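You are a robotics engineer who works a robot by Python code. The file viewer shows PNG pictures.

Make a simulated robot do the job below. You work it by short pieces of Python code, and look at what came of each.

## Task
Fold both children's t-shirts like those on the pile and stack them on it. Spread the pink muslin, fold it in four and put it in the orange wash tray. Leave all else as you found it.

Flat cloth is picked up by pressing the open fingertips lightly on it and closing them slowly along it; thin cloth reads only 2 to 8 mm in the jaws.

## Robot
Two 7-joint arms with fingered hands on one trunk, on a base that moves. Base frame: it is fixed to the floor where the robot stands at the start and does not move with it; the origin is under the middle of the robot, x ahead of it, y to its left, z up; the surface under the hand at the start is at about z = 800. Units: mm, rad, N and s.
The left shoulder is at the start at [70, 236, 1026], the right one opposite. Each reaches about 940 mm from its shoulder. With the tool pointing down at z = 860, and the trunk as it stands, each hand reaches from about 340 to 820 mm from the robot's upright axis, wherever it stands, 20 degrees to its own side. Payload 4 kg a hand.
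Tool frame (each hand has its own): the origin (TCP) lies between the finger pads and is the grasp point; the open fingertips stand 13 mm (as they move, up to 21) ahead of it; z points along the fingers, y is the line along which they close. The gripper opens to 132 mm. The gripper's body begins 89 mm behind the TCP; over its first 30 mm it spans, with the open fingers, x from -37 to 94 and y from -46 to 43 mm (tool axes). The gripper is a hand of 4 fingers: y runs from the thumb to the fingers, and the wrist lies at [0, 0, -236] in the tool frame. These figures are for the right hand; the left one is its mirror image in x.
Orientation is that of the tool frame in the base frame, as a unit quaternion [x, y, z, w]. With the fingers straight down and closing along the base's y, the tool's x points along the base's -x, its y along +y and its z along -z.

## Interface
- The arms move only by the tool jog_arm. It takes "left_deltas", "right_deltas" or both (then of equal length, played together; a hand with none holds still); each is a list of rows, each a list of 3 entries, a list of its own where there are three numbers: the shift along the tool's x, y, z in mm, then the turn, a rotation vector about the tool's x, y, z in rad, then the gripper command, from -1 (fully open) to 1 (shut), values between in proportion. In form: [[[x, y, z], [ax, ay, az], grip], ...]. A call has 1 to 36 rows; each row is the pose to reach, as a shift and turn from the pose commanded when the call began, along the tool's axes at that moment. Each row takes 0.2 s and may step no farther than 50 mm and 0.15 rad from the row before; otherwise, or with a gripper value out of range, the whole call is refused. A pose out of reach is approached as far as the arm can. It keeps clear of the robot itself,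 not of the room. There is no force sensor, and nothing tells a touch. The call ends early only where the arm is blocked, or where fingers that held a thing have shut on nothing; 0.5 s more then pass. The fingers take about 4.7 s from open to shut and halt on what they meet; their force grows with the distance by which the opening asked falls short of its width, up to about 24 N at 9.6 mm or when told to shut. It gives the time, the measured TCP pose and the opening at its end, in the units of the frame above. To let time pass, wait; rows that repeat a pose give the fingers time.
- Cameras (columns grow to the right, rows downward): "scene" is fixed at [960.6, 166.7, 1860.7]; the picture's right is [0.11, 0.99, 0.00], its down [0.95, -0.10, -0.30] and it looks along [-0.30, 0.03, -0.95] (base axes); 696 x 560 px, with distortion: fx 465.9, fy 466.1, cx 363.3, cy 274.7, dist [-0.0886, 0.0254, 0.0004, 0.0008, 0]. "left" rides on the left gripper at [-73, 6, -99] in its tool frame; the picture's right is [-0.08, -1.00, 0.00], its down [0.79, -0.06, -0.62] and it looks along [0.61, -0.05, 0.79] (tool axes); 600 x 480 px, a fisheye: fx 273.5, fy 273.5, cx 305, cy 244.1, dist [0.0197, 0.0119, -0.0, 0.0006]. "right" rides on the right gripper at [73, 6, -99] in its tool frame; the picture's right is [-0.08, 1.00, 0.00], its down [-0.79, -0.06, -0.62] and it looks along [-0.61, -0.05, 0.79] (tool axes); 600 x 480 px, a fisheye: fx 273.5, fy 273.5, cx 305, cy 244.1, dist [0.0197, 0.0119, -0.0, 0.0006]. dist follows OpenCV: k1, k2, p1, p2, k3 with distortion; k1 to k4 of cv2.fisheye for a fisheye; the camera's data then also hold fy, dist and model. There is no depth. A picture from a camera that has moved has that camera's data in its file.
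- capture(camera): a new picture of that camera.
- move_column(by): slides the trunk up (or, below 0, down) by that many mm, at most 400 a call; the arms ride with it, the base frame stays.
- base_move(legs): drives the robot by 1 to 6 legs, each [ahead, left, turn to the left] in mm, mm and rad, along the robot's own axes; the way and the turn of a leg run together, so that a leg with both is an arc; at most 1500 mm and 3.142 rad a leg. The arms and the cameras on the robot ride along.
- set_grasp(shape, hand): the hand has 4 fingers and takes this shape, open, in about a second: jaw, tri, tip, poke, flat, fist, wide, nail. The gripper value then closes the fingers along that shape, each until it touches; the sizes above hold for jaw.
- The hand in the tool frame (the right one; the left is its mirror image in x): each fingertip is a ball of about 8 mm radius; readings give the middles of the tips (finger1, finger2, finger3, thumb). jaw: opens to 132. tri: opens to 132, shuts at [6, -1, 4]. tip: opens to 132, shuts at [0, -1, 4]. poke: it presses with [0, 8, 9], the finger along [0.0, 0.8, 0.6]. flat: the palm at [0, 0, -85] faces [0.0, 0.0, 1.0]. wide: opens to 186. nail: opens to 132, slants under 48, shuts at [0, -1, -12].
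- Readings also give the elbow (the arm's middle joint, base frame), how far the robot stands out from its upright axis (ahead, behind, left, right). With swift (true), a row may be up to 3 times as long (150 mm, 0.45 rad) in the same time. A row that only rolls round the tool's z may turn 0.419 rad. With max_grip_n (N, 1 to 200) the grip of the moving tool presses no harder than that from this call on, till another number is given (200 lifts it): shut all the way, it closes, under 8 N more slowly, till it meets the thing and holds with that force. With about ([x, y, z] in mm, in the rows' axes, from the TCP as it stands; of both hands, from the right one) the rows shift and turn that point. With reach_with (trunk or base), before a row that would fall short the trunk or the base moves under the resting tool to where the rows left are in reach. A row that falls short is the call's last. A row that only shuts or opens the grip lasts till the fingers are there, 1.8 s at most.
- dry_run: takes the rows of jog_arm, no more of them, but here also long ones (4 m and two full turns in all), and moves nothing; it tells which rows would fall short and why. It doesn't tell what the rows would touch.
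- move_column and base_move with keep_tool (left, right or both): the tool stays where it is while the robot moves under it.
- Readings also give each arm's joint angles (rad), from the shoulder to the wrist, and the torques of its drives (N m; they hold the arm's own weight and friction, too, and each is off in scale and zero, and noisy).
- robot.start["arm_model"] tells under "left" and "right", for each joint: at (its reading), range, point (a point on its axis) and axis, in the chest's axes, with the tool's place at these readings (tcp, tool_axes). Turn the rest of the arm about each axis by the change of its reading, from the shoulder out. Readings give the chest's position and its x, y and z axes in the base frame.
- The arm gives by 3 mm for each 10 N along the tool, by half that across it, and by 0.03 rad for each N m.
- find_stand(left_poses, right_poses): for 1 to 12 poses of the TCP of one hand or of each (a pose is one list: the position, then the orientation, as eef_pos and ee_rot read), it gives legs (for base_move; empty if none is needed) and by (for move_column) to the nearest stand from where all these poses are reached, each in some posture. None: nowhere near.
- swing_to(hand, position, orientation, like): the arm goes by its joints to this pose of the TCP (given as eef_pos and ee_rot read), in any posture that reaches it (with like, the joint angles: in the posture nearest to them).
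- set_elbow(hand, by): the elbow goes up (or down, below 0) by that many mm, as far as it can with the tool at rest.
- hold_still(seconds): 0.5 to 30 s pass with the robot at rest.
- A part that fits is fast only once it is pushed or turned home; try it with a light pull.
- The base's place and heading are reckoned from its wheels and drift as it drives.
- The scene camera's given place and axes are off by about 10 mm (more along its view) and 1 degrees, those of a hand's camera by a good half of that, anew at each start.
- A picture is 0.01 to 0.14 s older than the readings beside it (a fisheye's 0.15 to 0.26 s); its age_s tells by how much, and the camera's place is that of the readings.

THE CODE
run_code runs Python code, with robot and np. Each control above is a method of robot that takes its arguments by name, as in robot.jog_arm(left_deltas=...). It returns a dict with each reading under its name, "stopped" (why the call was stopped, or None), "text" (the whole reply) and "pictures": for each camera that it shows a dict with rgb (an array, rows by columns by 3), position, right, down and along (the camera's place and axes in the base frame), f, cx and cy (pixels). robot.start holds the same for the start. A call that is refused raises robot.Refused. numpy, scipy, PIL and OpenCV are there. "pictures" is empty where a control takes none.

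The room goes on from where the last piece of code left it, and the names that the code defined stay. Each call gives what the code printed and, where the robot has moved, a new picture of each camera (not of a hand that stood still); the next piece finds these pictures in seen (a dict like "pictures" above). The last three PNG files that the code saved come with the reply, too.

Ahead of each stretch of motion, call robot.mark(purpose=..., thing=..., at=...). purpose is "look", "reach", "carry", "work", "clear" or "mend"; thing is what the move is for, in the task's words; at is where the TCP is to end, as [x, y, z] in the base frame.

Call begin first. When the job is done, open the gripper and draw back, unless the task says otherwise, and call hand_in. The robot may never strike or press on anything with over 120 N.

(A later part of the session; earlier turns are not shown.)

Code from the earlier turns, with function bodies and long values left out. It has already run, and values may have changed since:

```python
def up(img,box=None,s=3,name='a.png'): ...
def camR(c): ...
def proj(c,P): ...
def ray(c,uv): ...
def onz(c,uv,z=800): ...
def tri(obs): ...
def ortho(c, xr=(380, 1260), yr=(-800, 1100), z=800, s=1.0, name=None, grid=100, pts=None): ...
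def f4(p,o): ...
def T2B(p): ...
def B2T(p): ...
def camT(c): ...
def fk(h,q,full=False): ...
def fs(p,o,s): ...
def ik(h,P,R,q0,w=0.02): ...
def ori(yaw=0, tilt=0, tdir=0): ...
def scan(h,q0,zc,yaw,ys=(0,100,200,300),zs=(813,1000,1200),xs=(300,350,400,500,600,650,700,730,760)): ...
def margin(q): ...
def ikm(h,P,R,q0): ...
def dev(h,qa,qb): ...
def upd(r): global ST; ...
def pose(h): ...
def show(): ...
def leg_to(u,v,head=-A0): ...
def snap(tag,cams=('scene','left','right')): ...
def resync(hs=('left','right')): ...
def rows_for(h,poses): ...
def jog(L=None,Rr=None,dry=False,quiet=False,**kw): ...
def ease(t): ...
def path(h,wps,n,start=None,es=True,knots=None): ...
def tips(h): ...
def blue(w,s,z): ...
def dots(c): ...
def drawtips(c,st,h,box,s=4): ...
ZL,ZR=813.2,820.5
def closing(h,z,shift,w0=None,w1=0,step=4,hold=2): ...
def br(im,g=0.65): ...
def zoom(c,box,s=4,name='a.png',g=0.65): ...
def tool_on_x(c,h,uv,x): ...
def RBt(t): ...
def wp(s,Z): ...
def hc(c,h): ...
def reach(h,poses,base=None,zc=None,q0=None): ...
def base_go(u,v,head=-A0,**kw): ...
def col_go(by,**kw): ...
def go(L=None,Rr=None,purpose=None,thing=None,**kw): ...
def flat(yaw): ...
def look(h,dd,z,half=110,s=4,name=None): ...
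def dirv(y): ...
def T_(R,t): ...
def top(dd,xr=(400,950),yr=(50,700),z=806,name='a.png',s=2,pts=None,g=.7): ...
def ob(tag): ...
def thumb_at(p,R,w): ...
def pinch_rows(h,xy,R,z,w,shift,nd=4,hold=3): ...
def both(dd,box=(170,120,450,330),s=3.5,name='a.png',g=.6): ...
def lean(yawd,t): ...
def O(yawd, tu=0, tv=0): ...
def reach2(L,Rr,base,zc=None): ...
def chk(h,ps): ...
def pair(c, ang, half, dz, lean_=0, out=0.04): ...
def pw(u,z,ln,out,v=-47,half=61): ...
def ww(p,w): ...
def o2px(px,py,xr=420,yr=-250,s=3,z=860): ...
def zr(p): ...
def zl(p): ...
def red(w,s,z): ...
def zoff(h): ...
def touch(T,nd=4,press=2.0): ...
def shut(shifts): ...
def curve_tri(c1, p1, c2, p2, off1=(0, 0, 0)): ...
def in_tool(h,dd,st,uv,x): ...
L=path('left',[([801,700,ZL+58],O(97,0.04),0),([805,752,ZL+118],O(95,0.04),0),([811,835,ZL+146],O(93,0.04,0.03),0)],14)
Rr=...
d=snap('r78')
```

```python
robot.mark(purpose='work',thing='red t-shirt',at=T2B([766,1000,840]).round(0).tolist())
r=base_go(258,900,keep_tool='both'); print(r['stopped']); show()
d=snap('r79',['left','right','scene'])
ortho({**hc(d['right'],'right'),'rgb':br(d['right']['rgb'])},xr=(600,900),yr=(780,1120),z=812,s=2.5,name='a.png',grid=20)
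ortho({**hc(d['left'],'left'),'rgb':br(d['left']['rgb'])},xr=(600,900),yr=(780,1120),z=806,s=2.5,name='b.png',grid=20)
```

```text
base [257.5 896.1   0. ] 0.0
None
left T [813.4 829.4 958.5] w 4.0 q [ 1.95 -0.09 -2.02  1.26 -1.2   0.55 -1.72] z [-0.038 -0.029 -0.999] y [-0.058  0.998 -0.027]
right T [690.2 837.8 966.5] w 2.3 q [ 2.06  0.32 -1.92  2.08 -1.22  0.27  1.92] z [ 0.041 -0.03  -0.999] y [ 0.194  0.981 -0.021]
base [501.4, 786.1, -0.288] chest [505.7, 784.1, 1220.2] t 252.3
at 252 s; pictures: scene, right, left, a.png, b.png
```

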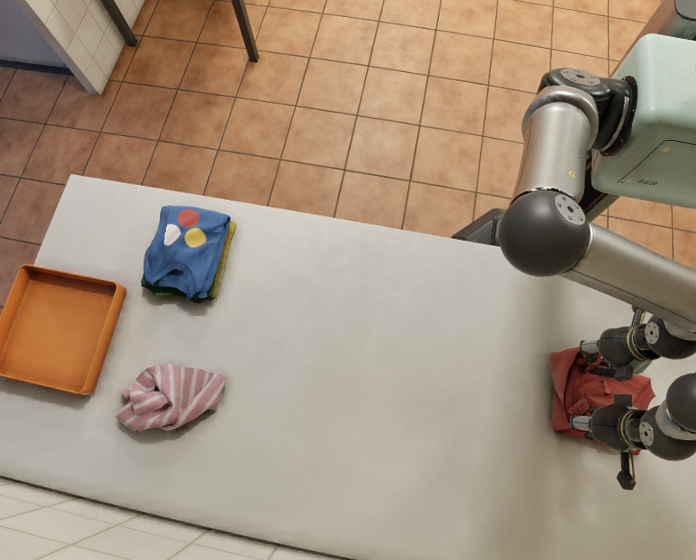

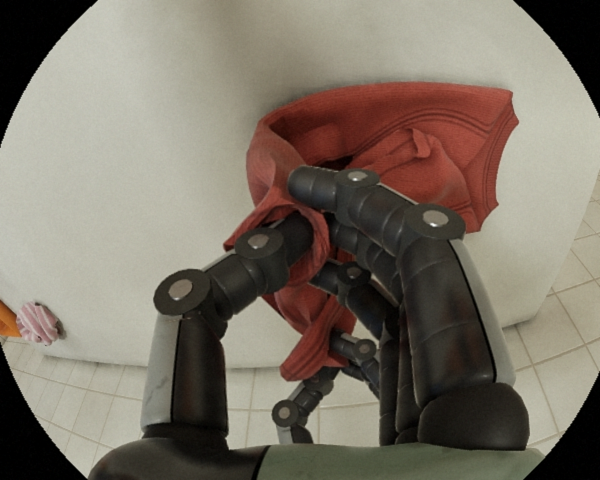

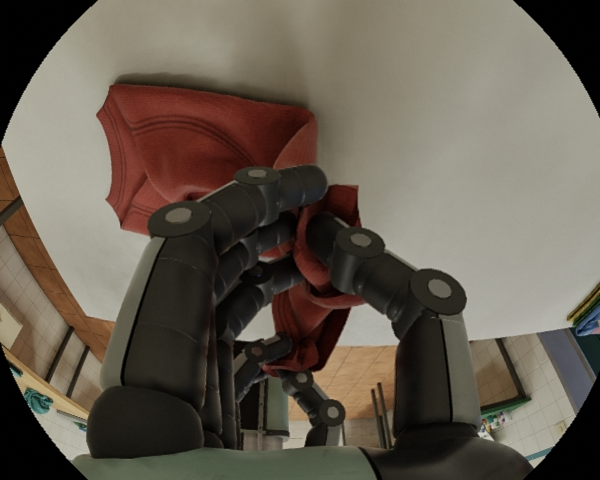

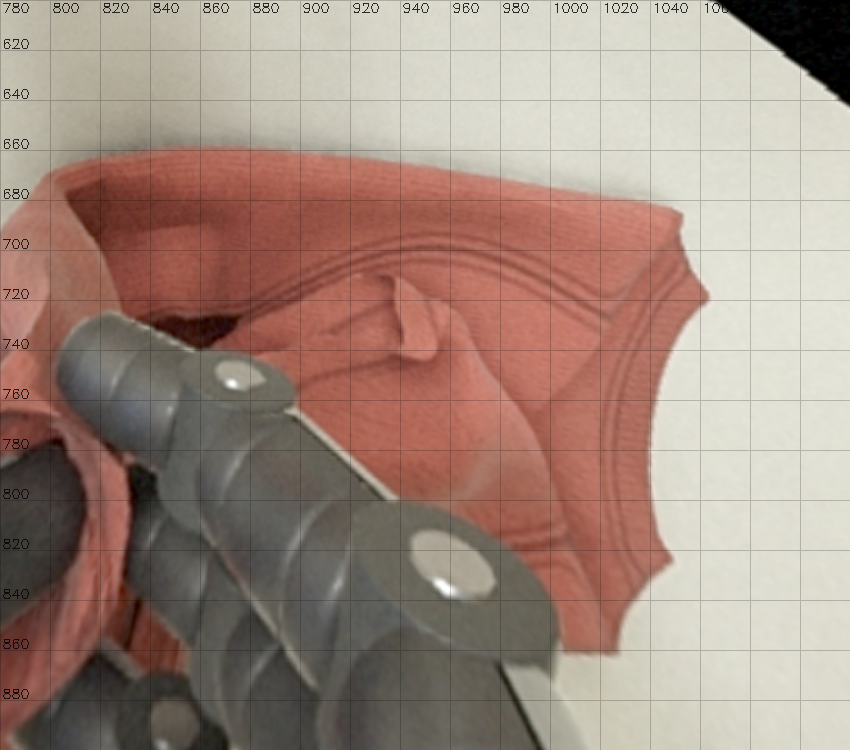

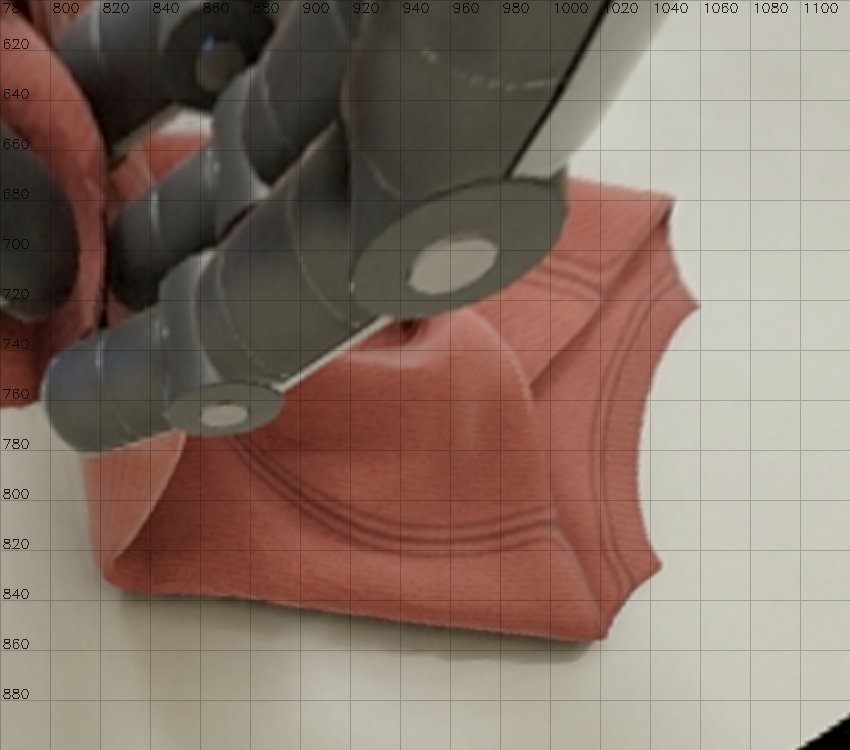

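```python
L=path('left',[([818,910,ZL+122],O(92,0.04,0.08),0),([822,968,ZL+66],O(91,0.04,0.12),0),([824,989,ZL+22],O(90,0.04,0.14),0)],14)
Rr=path('right',[([696,924,ZR+122],O(77,-0.04,0.07),0),([702,987,ZR+66],O(75,-0.04,0.1),0),([704,1008,ZR+22],O(74,-0.04,0.12),0)],14)
r=go(L,Rr,'work','red t-shirt')
d=snap('r80')
top(d,(560,1000),(700,1160),803,'a.png',2.5)
ortho({**hc(d['right'],'right'),'rgb':br(d['right']['rgb'])},xr=(600,900),yr=(780,1120),z=818,s=2.5,name='b.png',grid=20)
ortho({**hc(d['left'],'left'),'rgb':br(d['left']['rgb'])},xr=(640,940),yr=(780,1120),z=812,s=2.5,name='c.png',grid=20)
```

```text
left [823.5 988.7 834. ] off [-0.5 -0.3 -1.2] [-0.006  0.002  0.004] w 4.0 q [ 1.77  0.36 -2.14  1.52 -0.96  0.3  -1.94] tq [20.2 -1.3  9.  -2.9  0.   0.2 -0.1]
right [ 704.9 1009.   843. ] off [0.9 1.  0.5] [ 0.008 -0.004  0.001] w 2.3 q [ 1.8  -0.3  -2.05  1.45 -1.17  0.25  2.01] tq [17.5  1.9  6.6 -2.5 -0.3  0.1 -0.1]
at 256 s; pictures: scene, right, left, a.png, b.png, c.png
```

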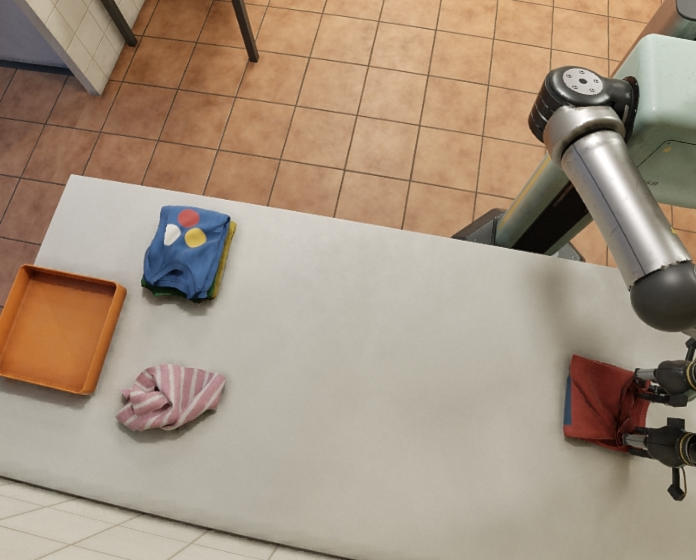

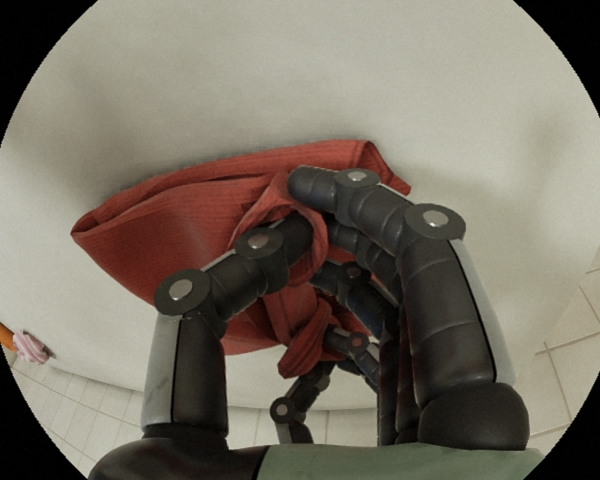

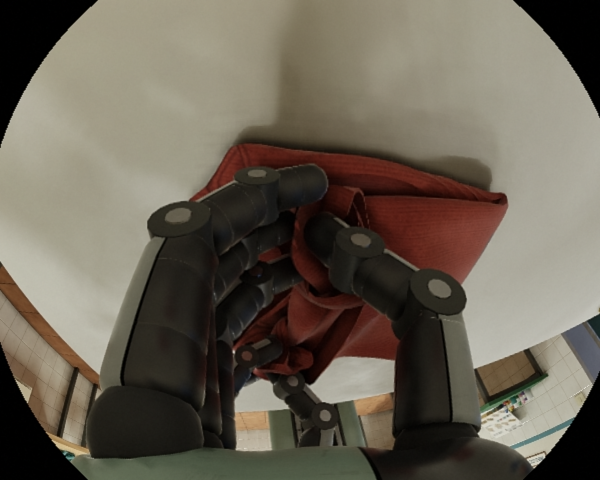

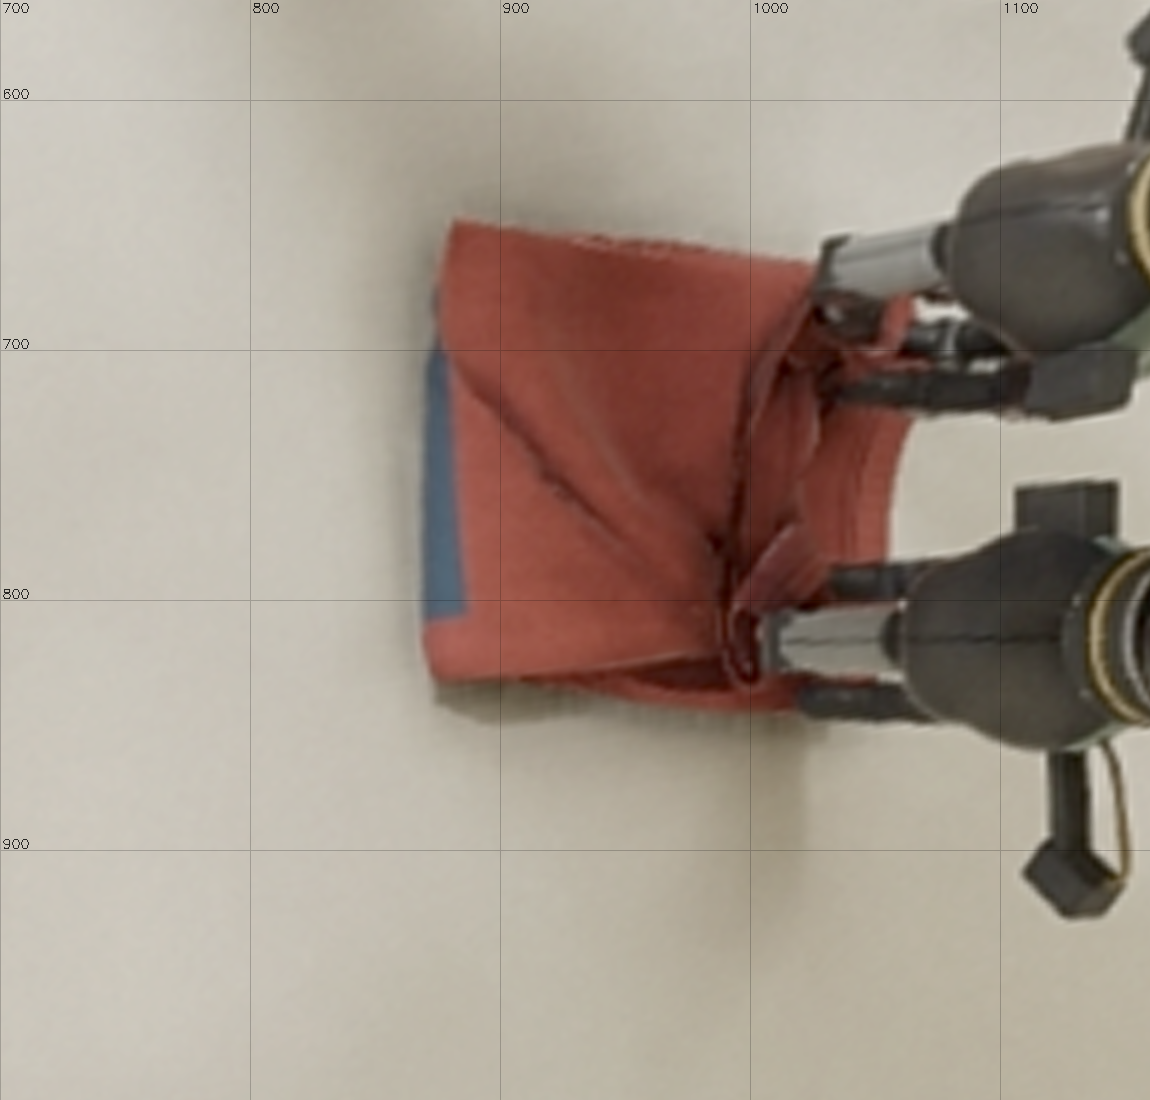

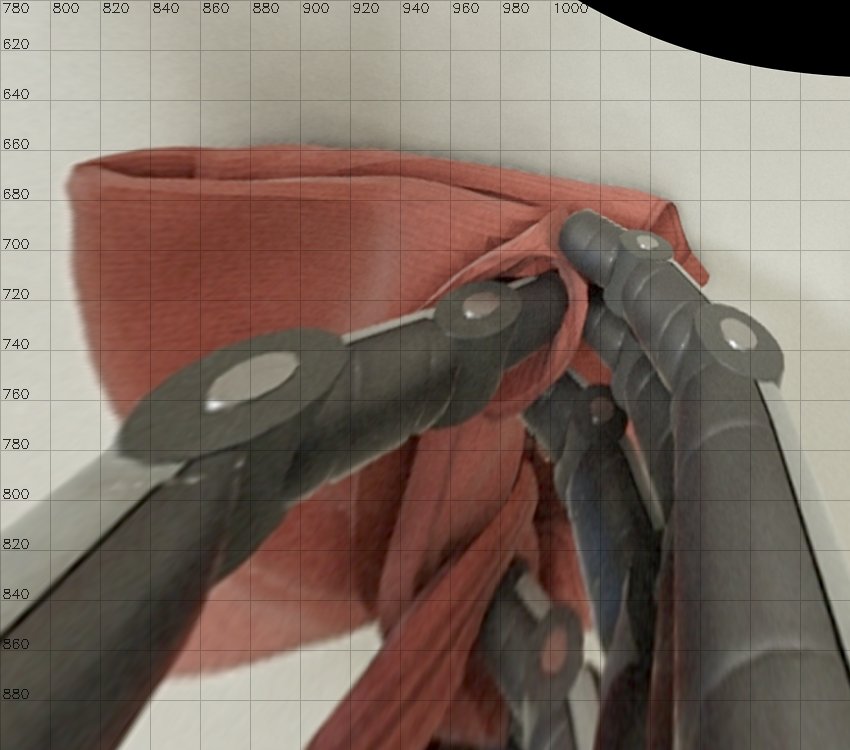

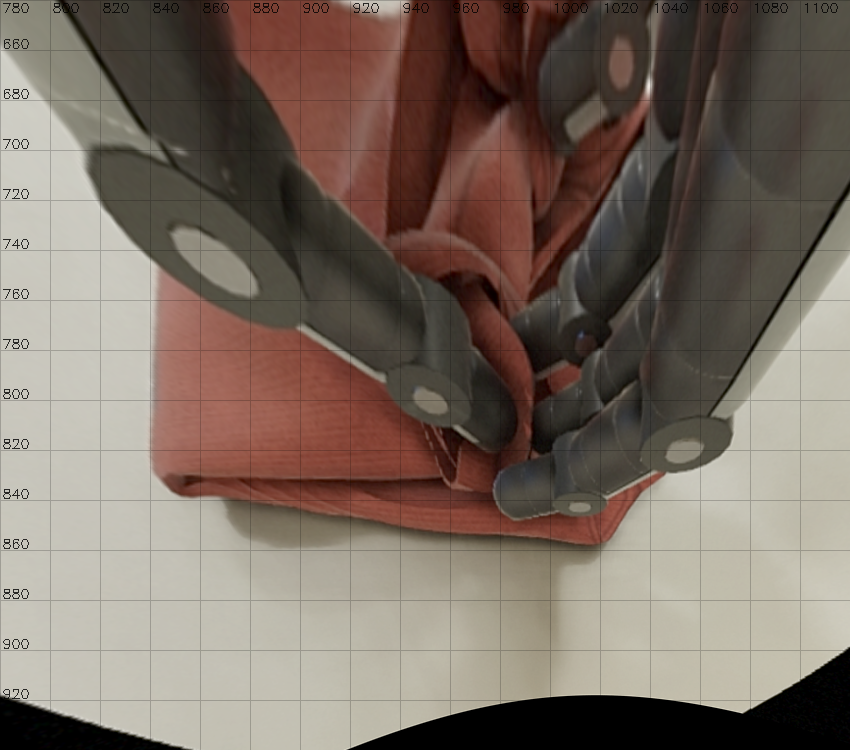

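```python
cR=hc(d['right'],'right'); cS=camT(d['scene']); cL=hc(d['left'],'left')
cS2=dict(cS); cS2['position']=cS['position']+np.array([10,-17,0])
print(tri([(cS2,proj(cS,np.array([[648,882,803.]]))),(cR,proj(cR,np.array([[667,808,818.]])))]))
print(tri([(cS2,proj(cS,np.array([[830,873,803.]]))),(cL,proj(cL,np.array([[832,843,812.]])))]))
zoom(d['right'],(40,100,440,380),3,'a.png'); zoom(d['left'],(160,110,540,400),3,'b.png'); zoom(d['scene'],(540,335,680,470),7,'c.png',.8)
```

```text
(array([663.26889854, 849.77092758, 838.08160035]), [2.2, 2.2])
(array([838.00160705, 850.85164036, 817.55803283]), [2.7, 2.7])
at 256 s; pictures: a.png, b.png, c.png
```

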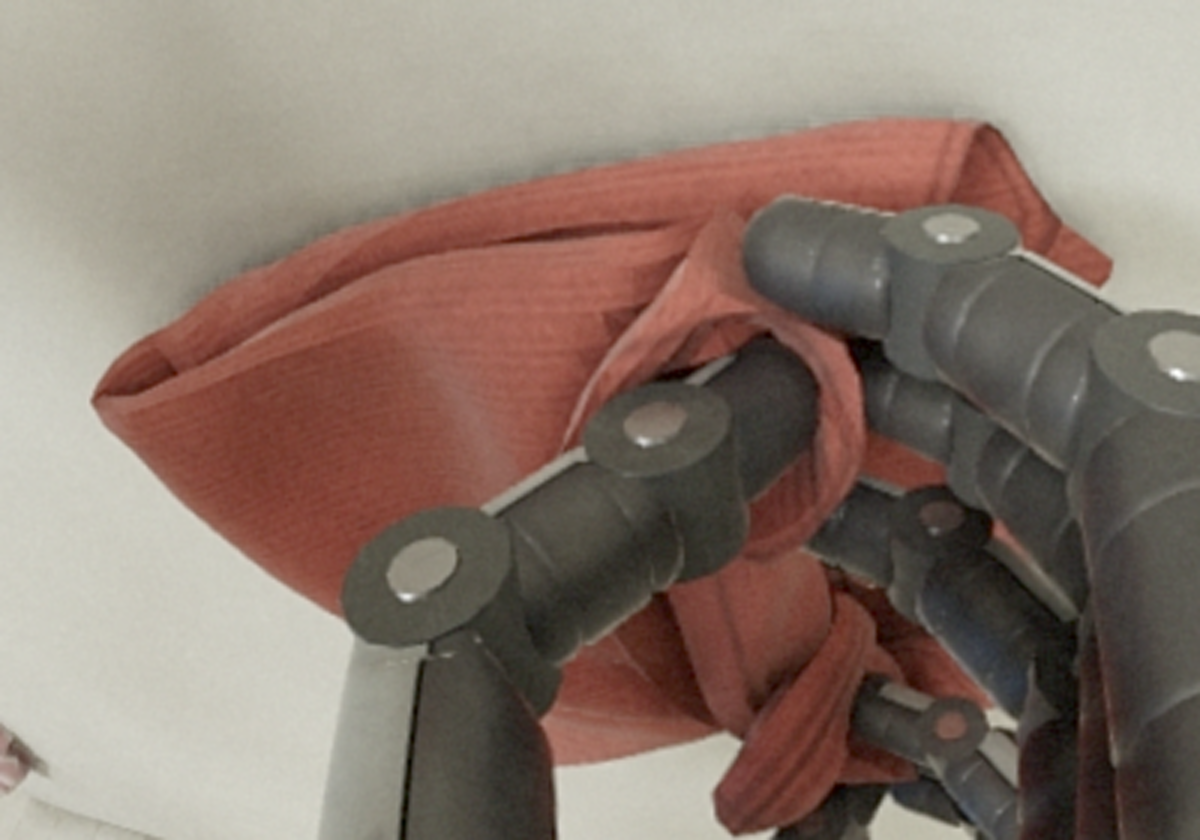

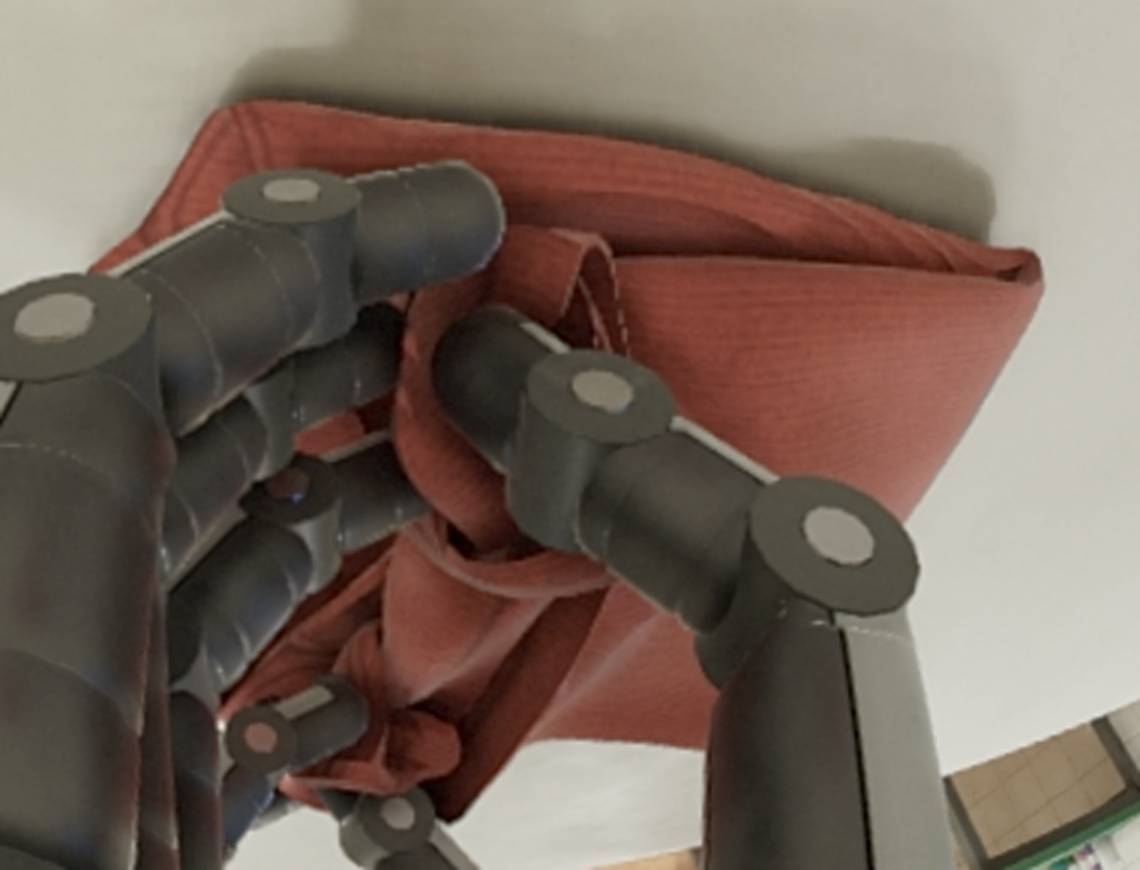

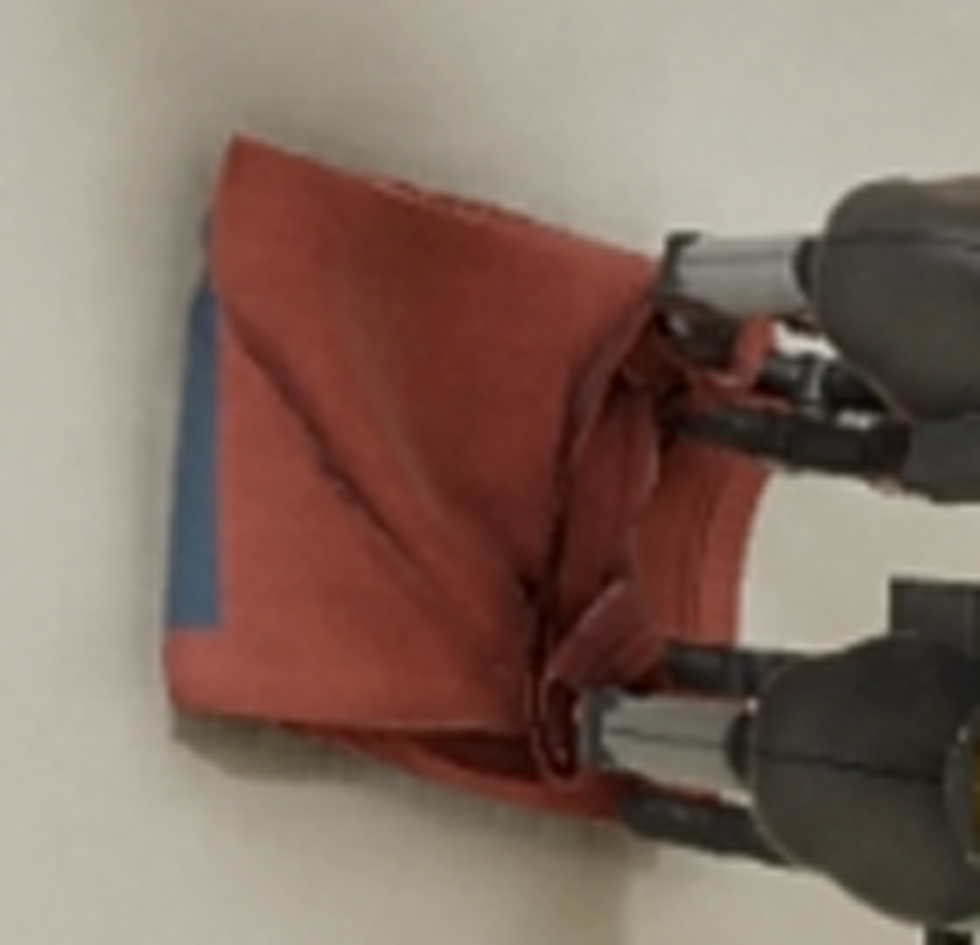

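```python
RL=O(90,0.04,0.14); RR=O(74,-0.04,0.12); PL=np.array([824,979,ZL+20]); PR=np.array([704,1018,ZR+19])
aL=np.array([0.1,0.995,0]); aR=np.array([0.14,0.99,0])
L=path('left',[(PL,RL,0)],3); Rr=path('right',[(PR,RR,0)],3)
L+=path('left',[(PL+aL*13+[0,0,3],O(90,0.04,0.06),26)],6,start=L[-1],es=False); Rr+=path('right',[(PR+aR*13+[0,0,3],O(76,-0.04,0.05),26)],6,start=Rr[-1],es=False)
L+=path('left',[(PL+aL*50+[0,0,3],O(90,0.04,0.0),32),(PL+aL*58+[0,0,40],O(90,0.04,0),38),([822,1000,ZL+100],O(90,0.04,-0.04),40)],12,start=L[-1])
Rr+=path('right',[(PR+aR*44+[0,0,3],O(80,-0.04,-0.02),32),(PR+aR*50+[0,0,40],O(82,-0.04,-0.04),38),([700,1015,ZR+100],O(82,-0.04,-0.06),40)],12,start=Rr[-1])
r=go(L,Rr,'clear','red t-shirt')
d=snap('r81')
top(d,(560,1000),(700,1160),803,'a.png',2.5)
zoom(d['right'],(40,40,500,400),2.5,'b.png'); zoom(d['left'],(100,40,560,400),2.5,'c.png')
```

```text
left [822.6 999.8 912.1] off [ 0.6 -0.2 -1.1] [-0.005 -0.001  0.007] w 38.3 q [ 1.94  0.26 -2.14  1.53 -1.16  0.39 -1.89] tq [20.   0.4  8.2 -4.4 -0.   0.2 -0.1]
right [ 700.5 1015.6  921.3] off [0.5 0.6 0.8] [ 0.005 -0.003  0.002] w 37.0 q [ 1.92 -0.1  -1.9   1.66 -1.12  0.25  1.92] tq [18.   2.4  7.8 -2.6  0.1  0.1 -0. ]
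at 260 s; pictures: scene, right, left, a.png, b.png, c.png
```

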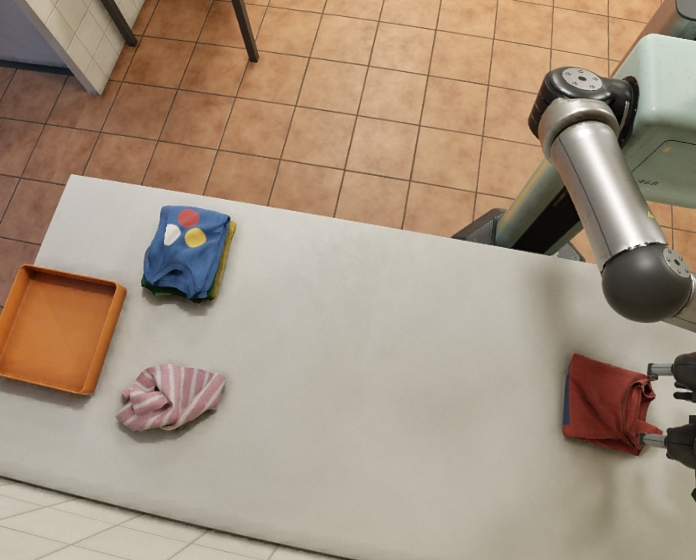

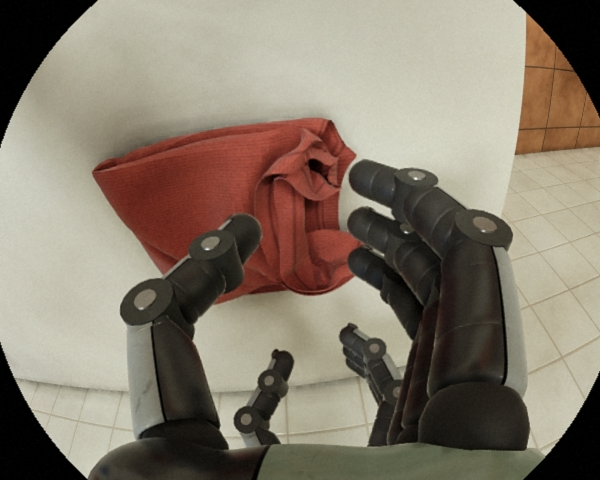

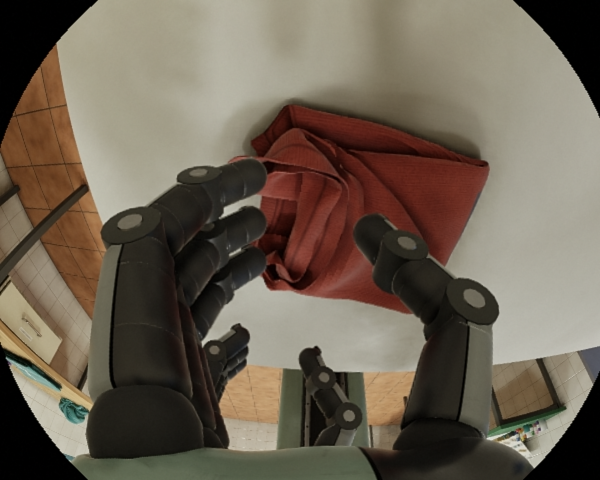

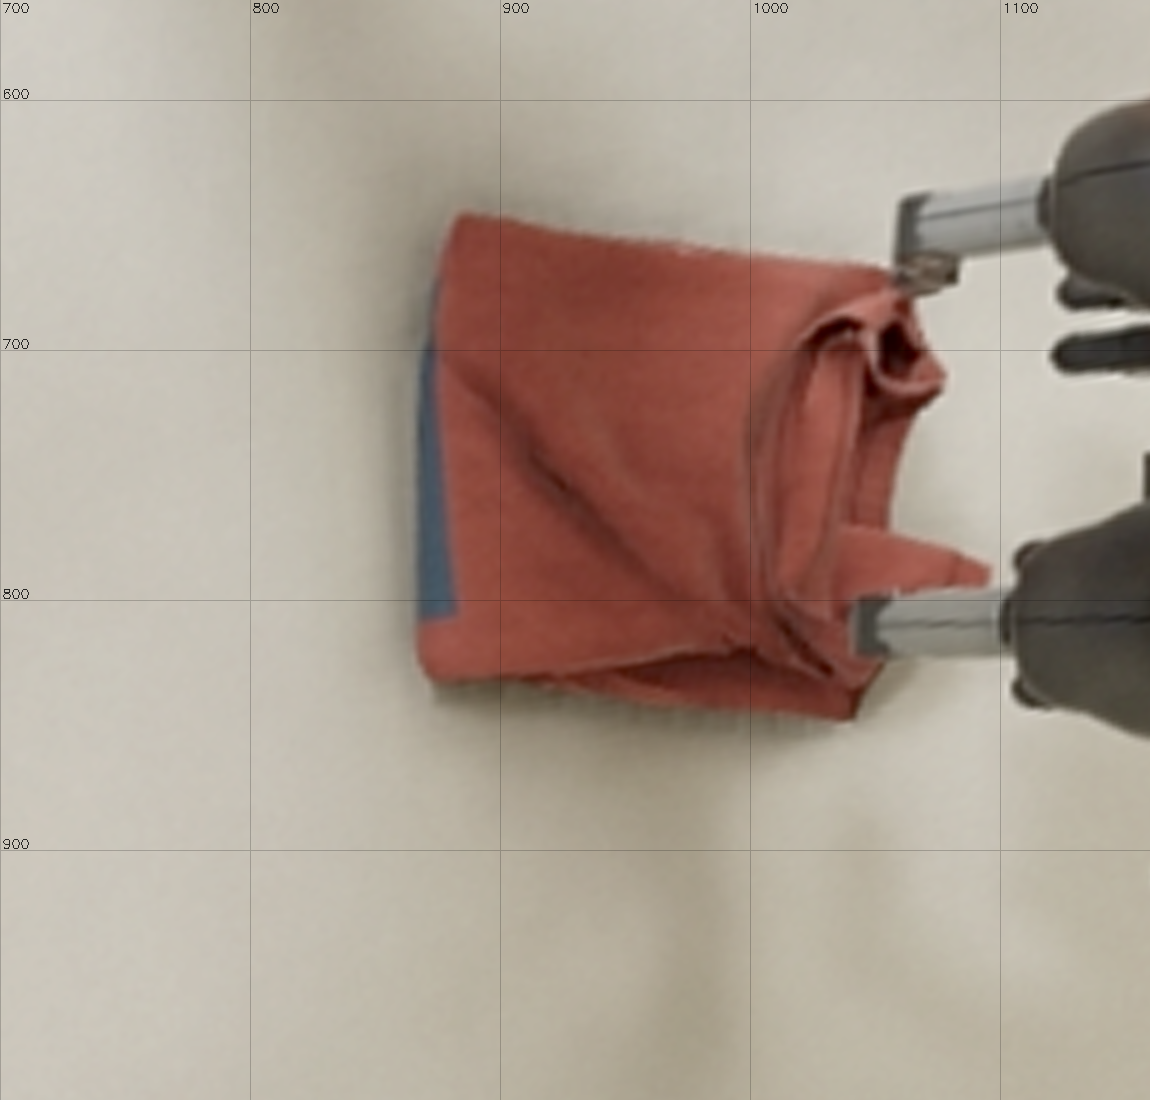

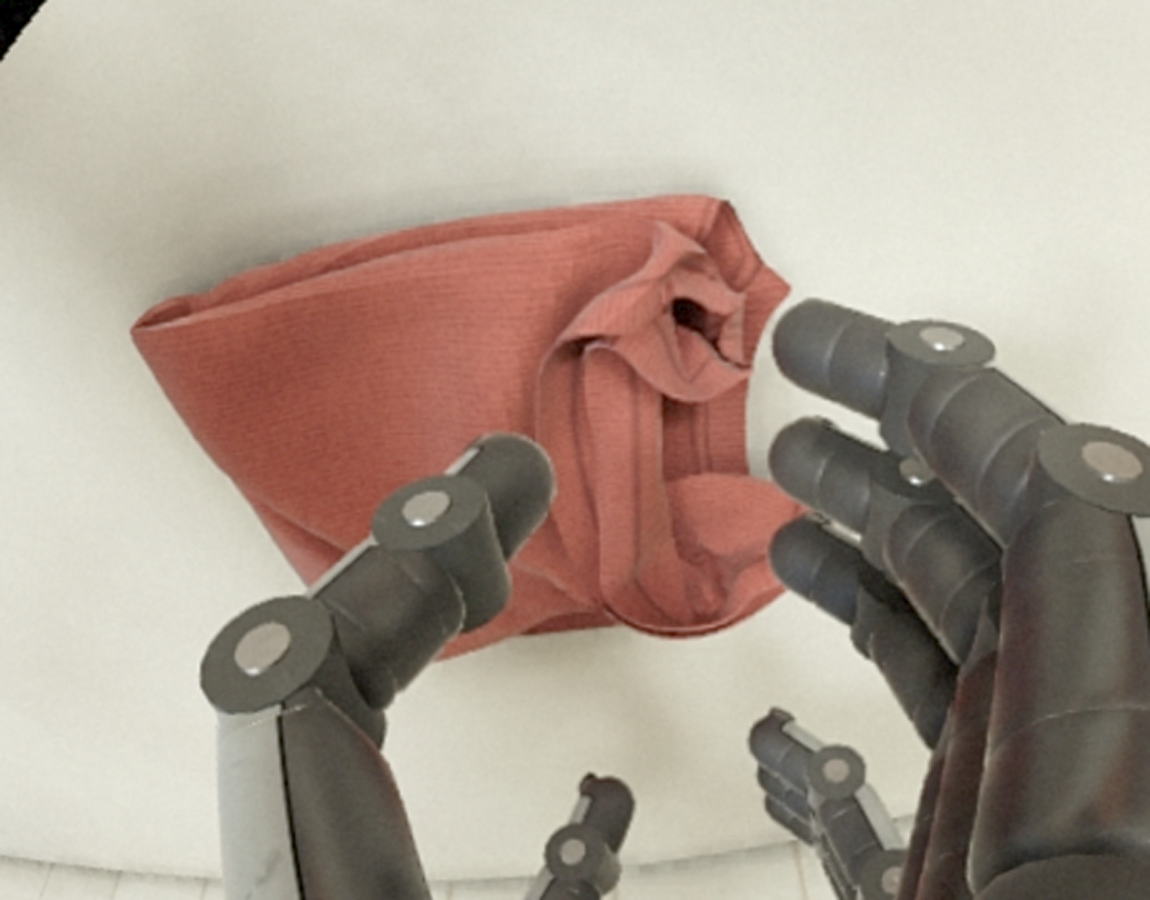

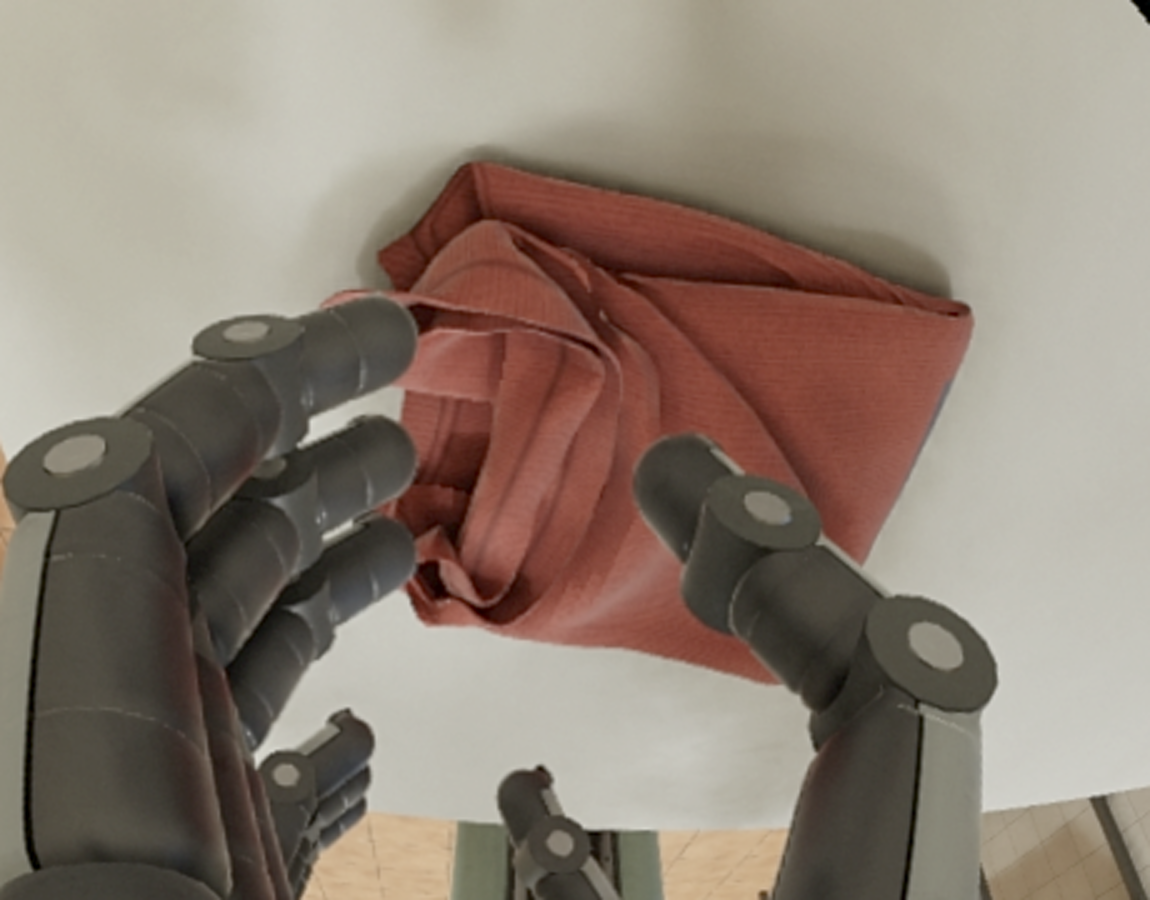

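```python
cR=hc(d['right'],'right'); cS=camT(d['scene']); cL=hc(d['left'],'left')
def pR(p): return np.array(p,float)/2.5+[40,40]-0.3
def pL(p): return np.array(p,float)/2.5+[100,40]-0.3
print('outer hem',curve_tri(cR,pR([(560,345),(540,400),(538,440),(575,560)]),cL,pL([(440,618),(520,618),(580,550),(615,460),(621,390),(595,340),(500,312),(410,295)])))
print('inner hem',curve_tri(cR,pR([(585,350),(583,420),(595,500),(600,580),(620,620),(680,635)]),cL,pL([(480,605),(515,570),(530,500),(570,440),(600,370),(570,342),(500,330),(420,335)])))
print('fold',curve_tri(cR,pR([(661,410),(663,470),(668,520)]),cL,pL([(455,550),(478,480),(492,400),(503,335)])))
print('near corner',tri([(cR,[pR((133,328))]),(cL,[pL((790,684))])]))
cS2=dict(cS); cS2['position']=cS['position']+np.array([10,-17,0])
print('near corner',tri([(cS2,proj(cS,np.array([[646,884,803.]]))),(cR,[pR((133,328))])]))
print('far corner',tri([(cS2,proj(cS,np.array([[831,872,803.]]))),(cL,[pL((970,312))])]))
print('tail',tri([(cS2,proj(cS,np.array([[790,1096,803.]]))),(cL,[pL((325,302))])]))
print('neck',tri([(cS2,proj(cS,np.array([[710,1078,803.]]))),(cR,[pR((790,288))])]))
ortho({**cR,'rgb':br(d['right']['rgb'])},xr=(620,900),yr=(800,1120),z=830,s=3,name='a.png',grid=20)
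ortho({**cL,'rgb':br(d['left']['rgb'])},xr=(620,900),yr=(800,1120),z=824,s=3,name='b.png',grid=20)
```

```text
outer hem [[705.1 993.  841.5   0.1]
 [723.1 980.9 837.5   0.2]
 [735.7 976.3 839.5   0.3]
 [796.2 969.8 831.    0.1]]
inner hem [[ 713.9  997.6  830.     0.2]
 [ 749.9  986.2  810.     0.1]
 [ 772.2  984.5  828.5    0. ]
 [ 806.2  976.8  834.     1.4]
 [ 803.7  984.7  858.5    0.2]
 [ 824.1 1002.8  853.5    0.4]]
fold [[ 737.6 1015.7  835.5    0.1]
 [ 759.8 1011.4  836.5    0.3]
 [ 776.5 1009.1  842.5    0.7]]
near corner (array([657.03849312, 859.03984537, 831.61472323]), [2.8, 2.8])
near corner (array([659.60104556, 854.80507565, 830.30061053]), [2.3, 2.3])
far corner (array([839.75354986, 851.30132535, 812.98594237]), [1.7, 1.7])
tail (array([ 804.25281478, 1070.20793272,  807.71378892]), [6.2, 6.2])
neck (array([ 720.4660272 , 1065.67025191,  798.98174783]), [2.3, 2.3])
at 260 s; pictures: a.png, b.png
```

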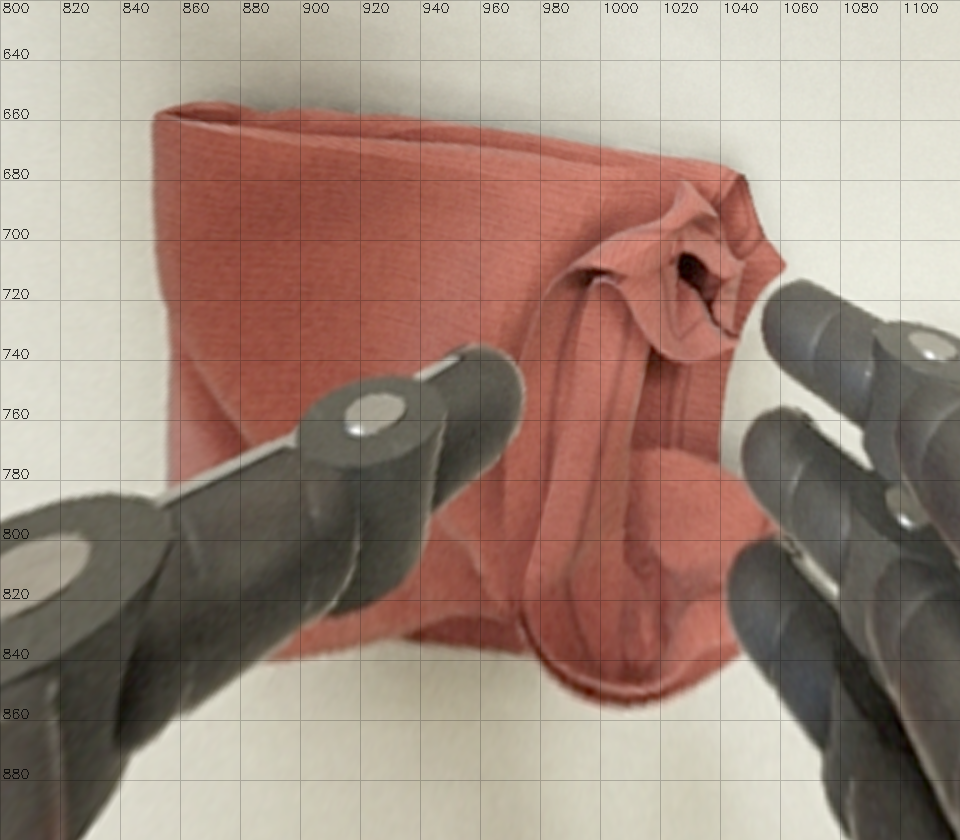

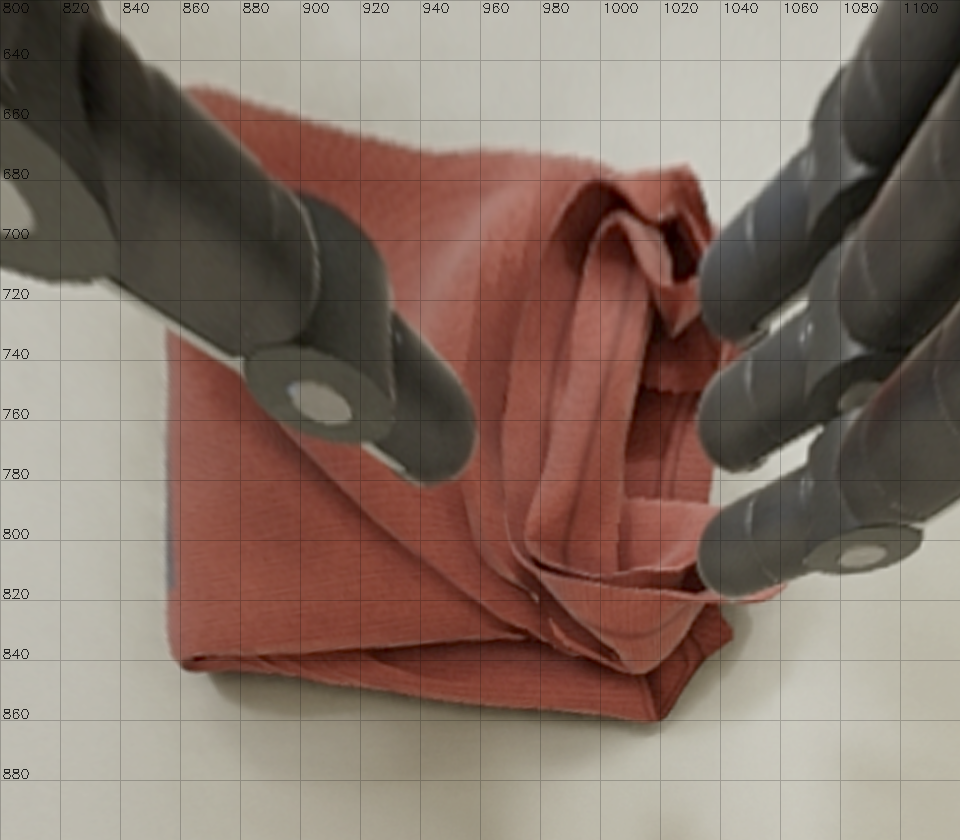

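```python
RRg=O(88,-0.05,-0.17); gR=thumb_at([691,840,813.5],RRg,40)
RLs=O(90,0.10,-0.3)
Rr=path('right',[(gR[0]+[0,25,75],O(86,-0.05,-0.12),40),(gR[0]+[0,0,30],RRg,40),gR],14)
L=path('left',[thumb_at([790,945,885],O(90,0.08,-0.2),60),thumb_at([780,936,850],RLs,66),thumb_at([780,940,824],RLs,66)],14)
r=go(L,Rr,'work','red t-shirt')
L=path('left',[thumb_at([781,980,825],RLs,66),thumb_at([784,1012,829],O(90,0.08,-0.22),62),thumb_at([787,1042,820],O(90,0.06,-0.12),56),thumb_at([792,1046,860],O(90,0.05,-0.1),48),([808,940,905],O(92,0.05,-0.15),40),([808,868,865],O(92,0.05,-0.17),40)],26)
r=go(L,None,'work','red t-shirt')
d=snap('r82')
top(d,(560,1000),(700,1160),803,'a.png',2.5)
zoom(d['right'],(140,40,600,400),2.5,'b.png'); zoom(d['left'],(0,40,460,400),2.5,'c.png')
```

```text
left [781.2 979.5 839.4] off [ 0.1 -0.4 -1.1] [-0.009  0.004  0.005] w 65.3 q [ 1.81 -0.02 -2.24  1.4  -1.26  0.39 -1.8 ] tq [20.5  1.6  7.2 -3.9 -0.9 -0.  -0. ]
right [692.8 868.7 824. ] off [ 1.1 -0.2  1.4] [ 0.    -0.001 -0.002] w 41.6 q [ 1.77  0.34 -2.1   2.01 -0.91 -0.08  1.64] tq [16.4 -0.3  6.1 -0.   0.3 -0.1 -0. ]
left [808.4 867.7 864.4] off [ 0.4 -0.3 -0.6] [-0.007  0.006  0.006] w 40.6 q [ 1.82 -0.21 -2.2   1.16 -1.22  0.5  -1.76] tq [20.5  2.8  7.1 -4.7 -0.4  0.1 -0.1]
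at 270 s; pictures: scene, right, left, a.png, b.png, c.png
```

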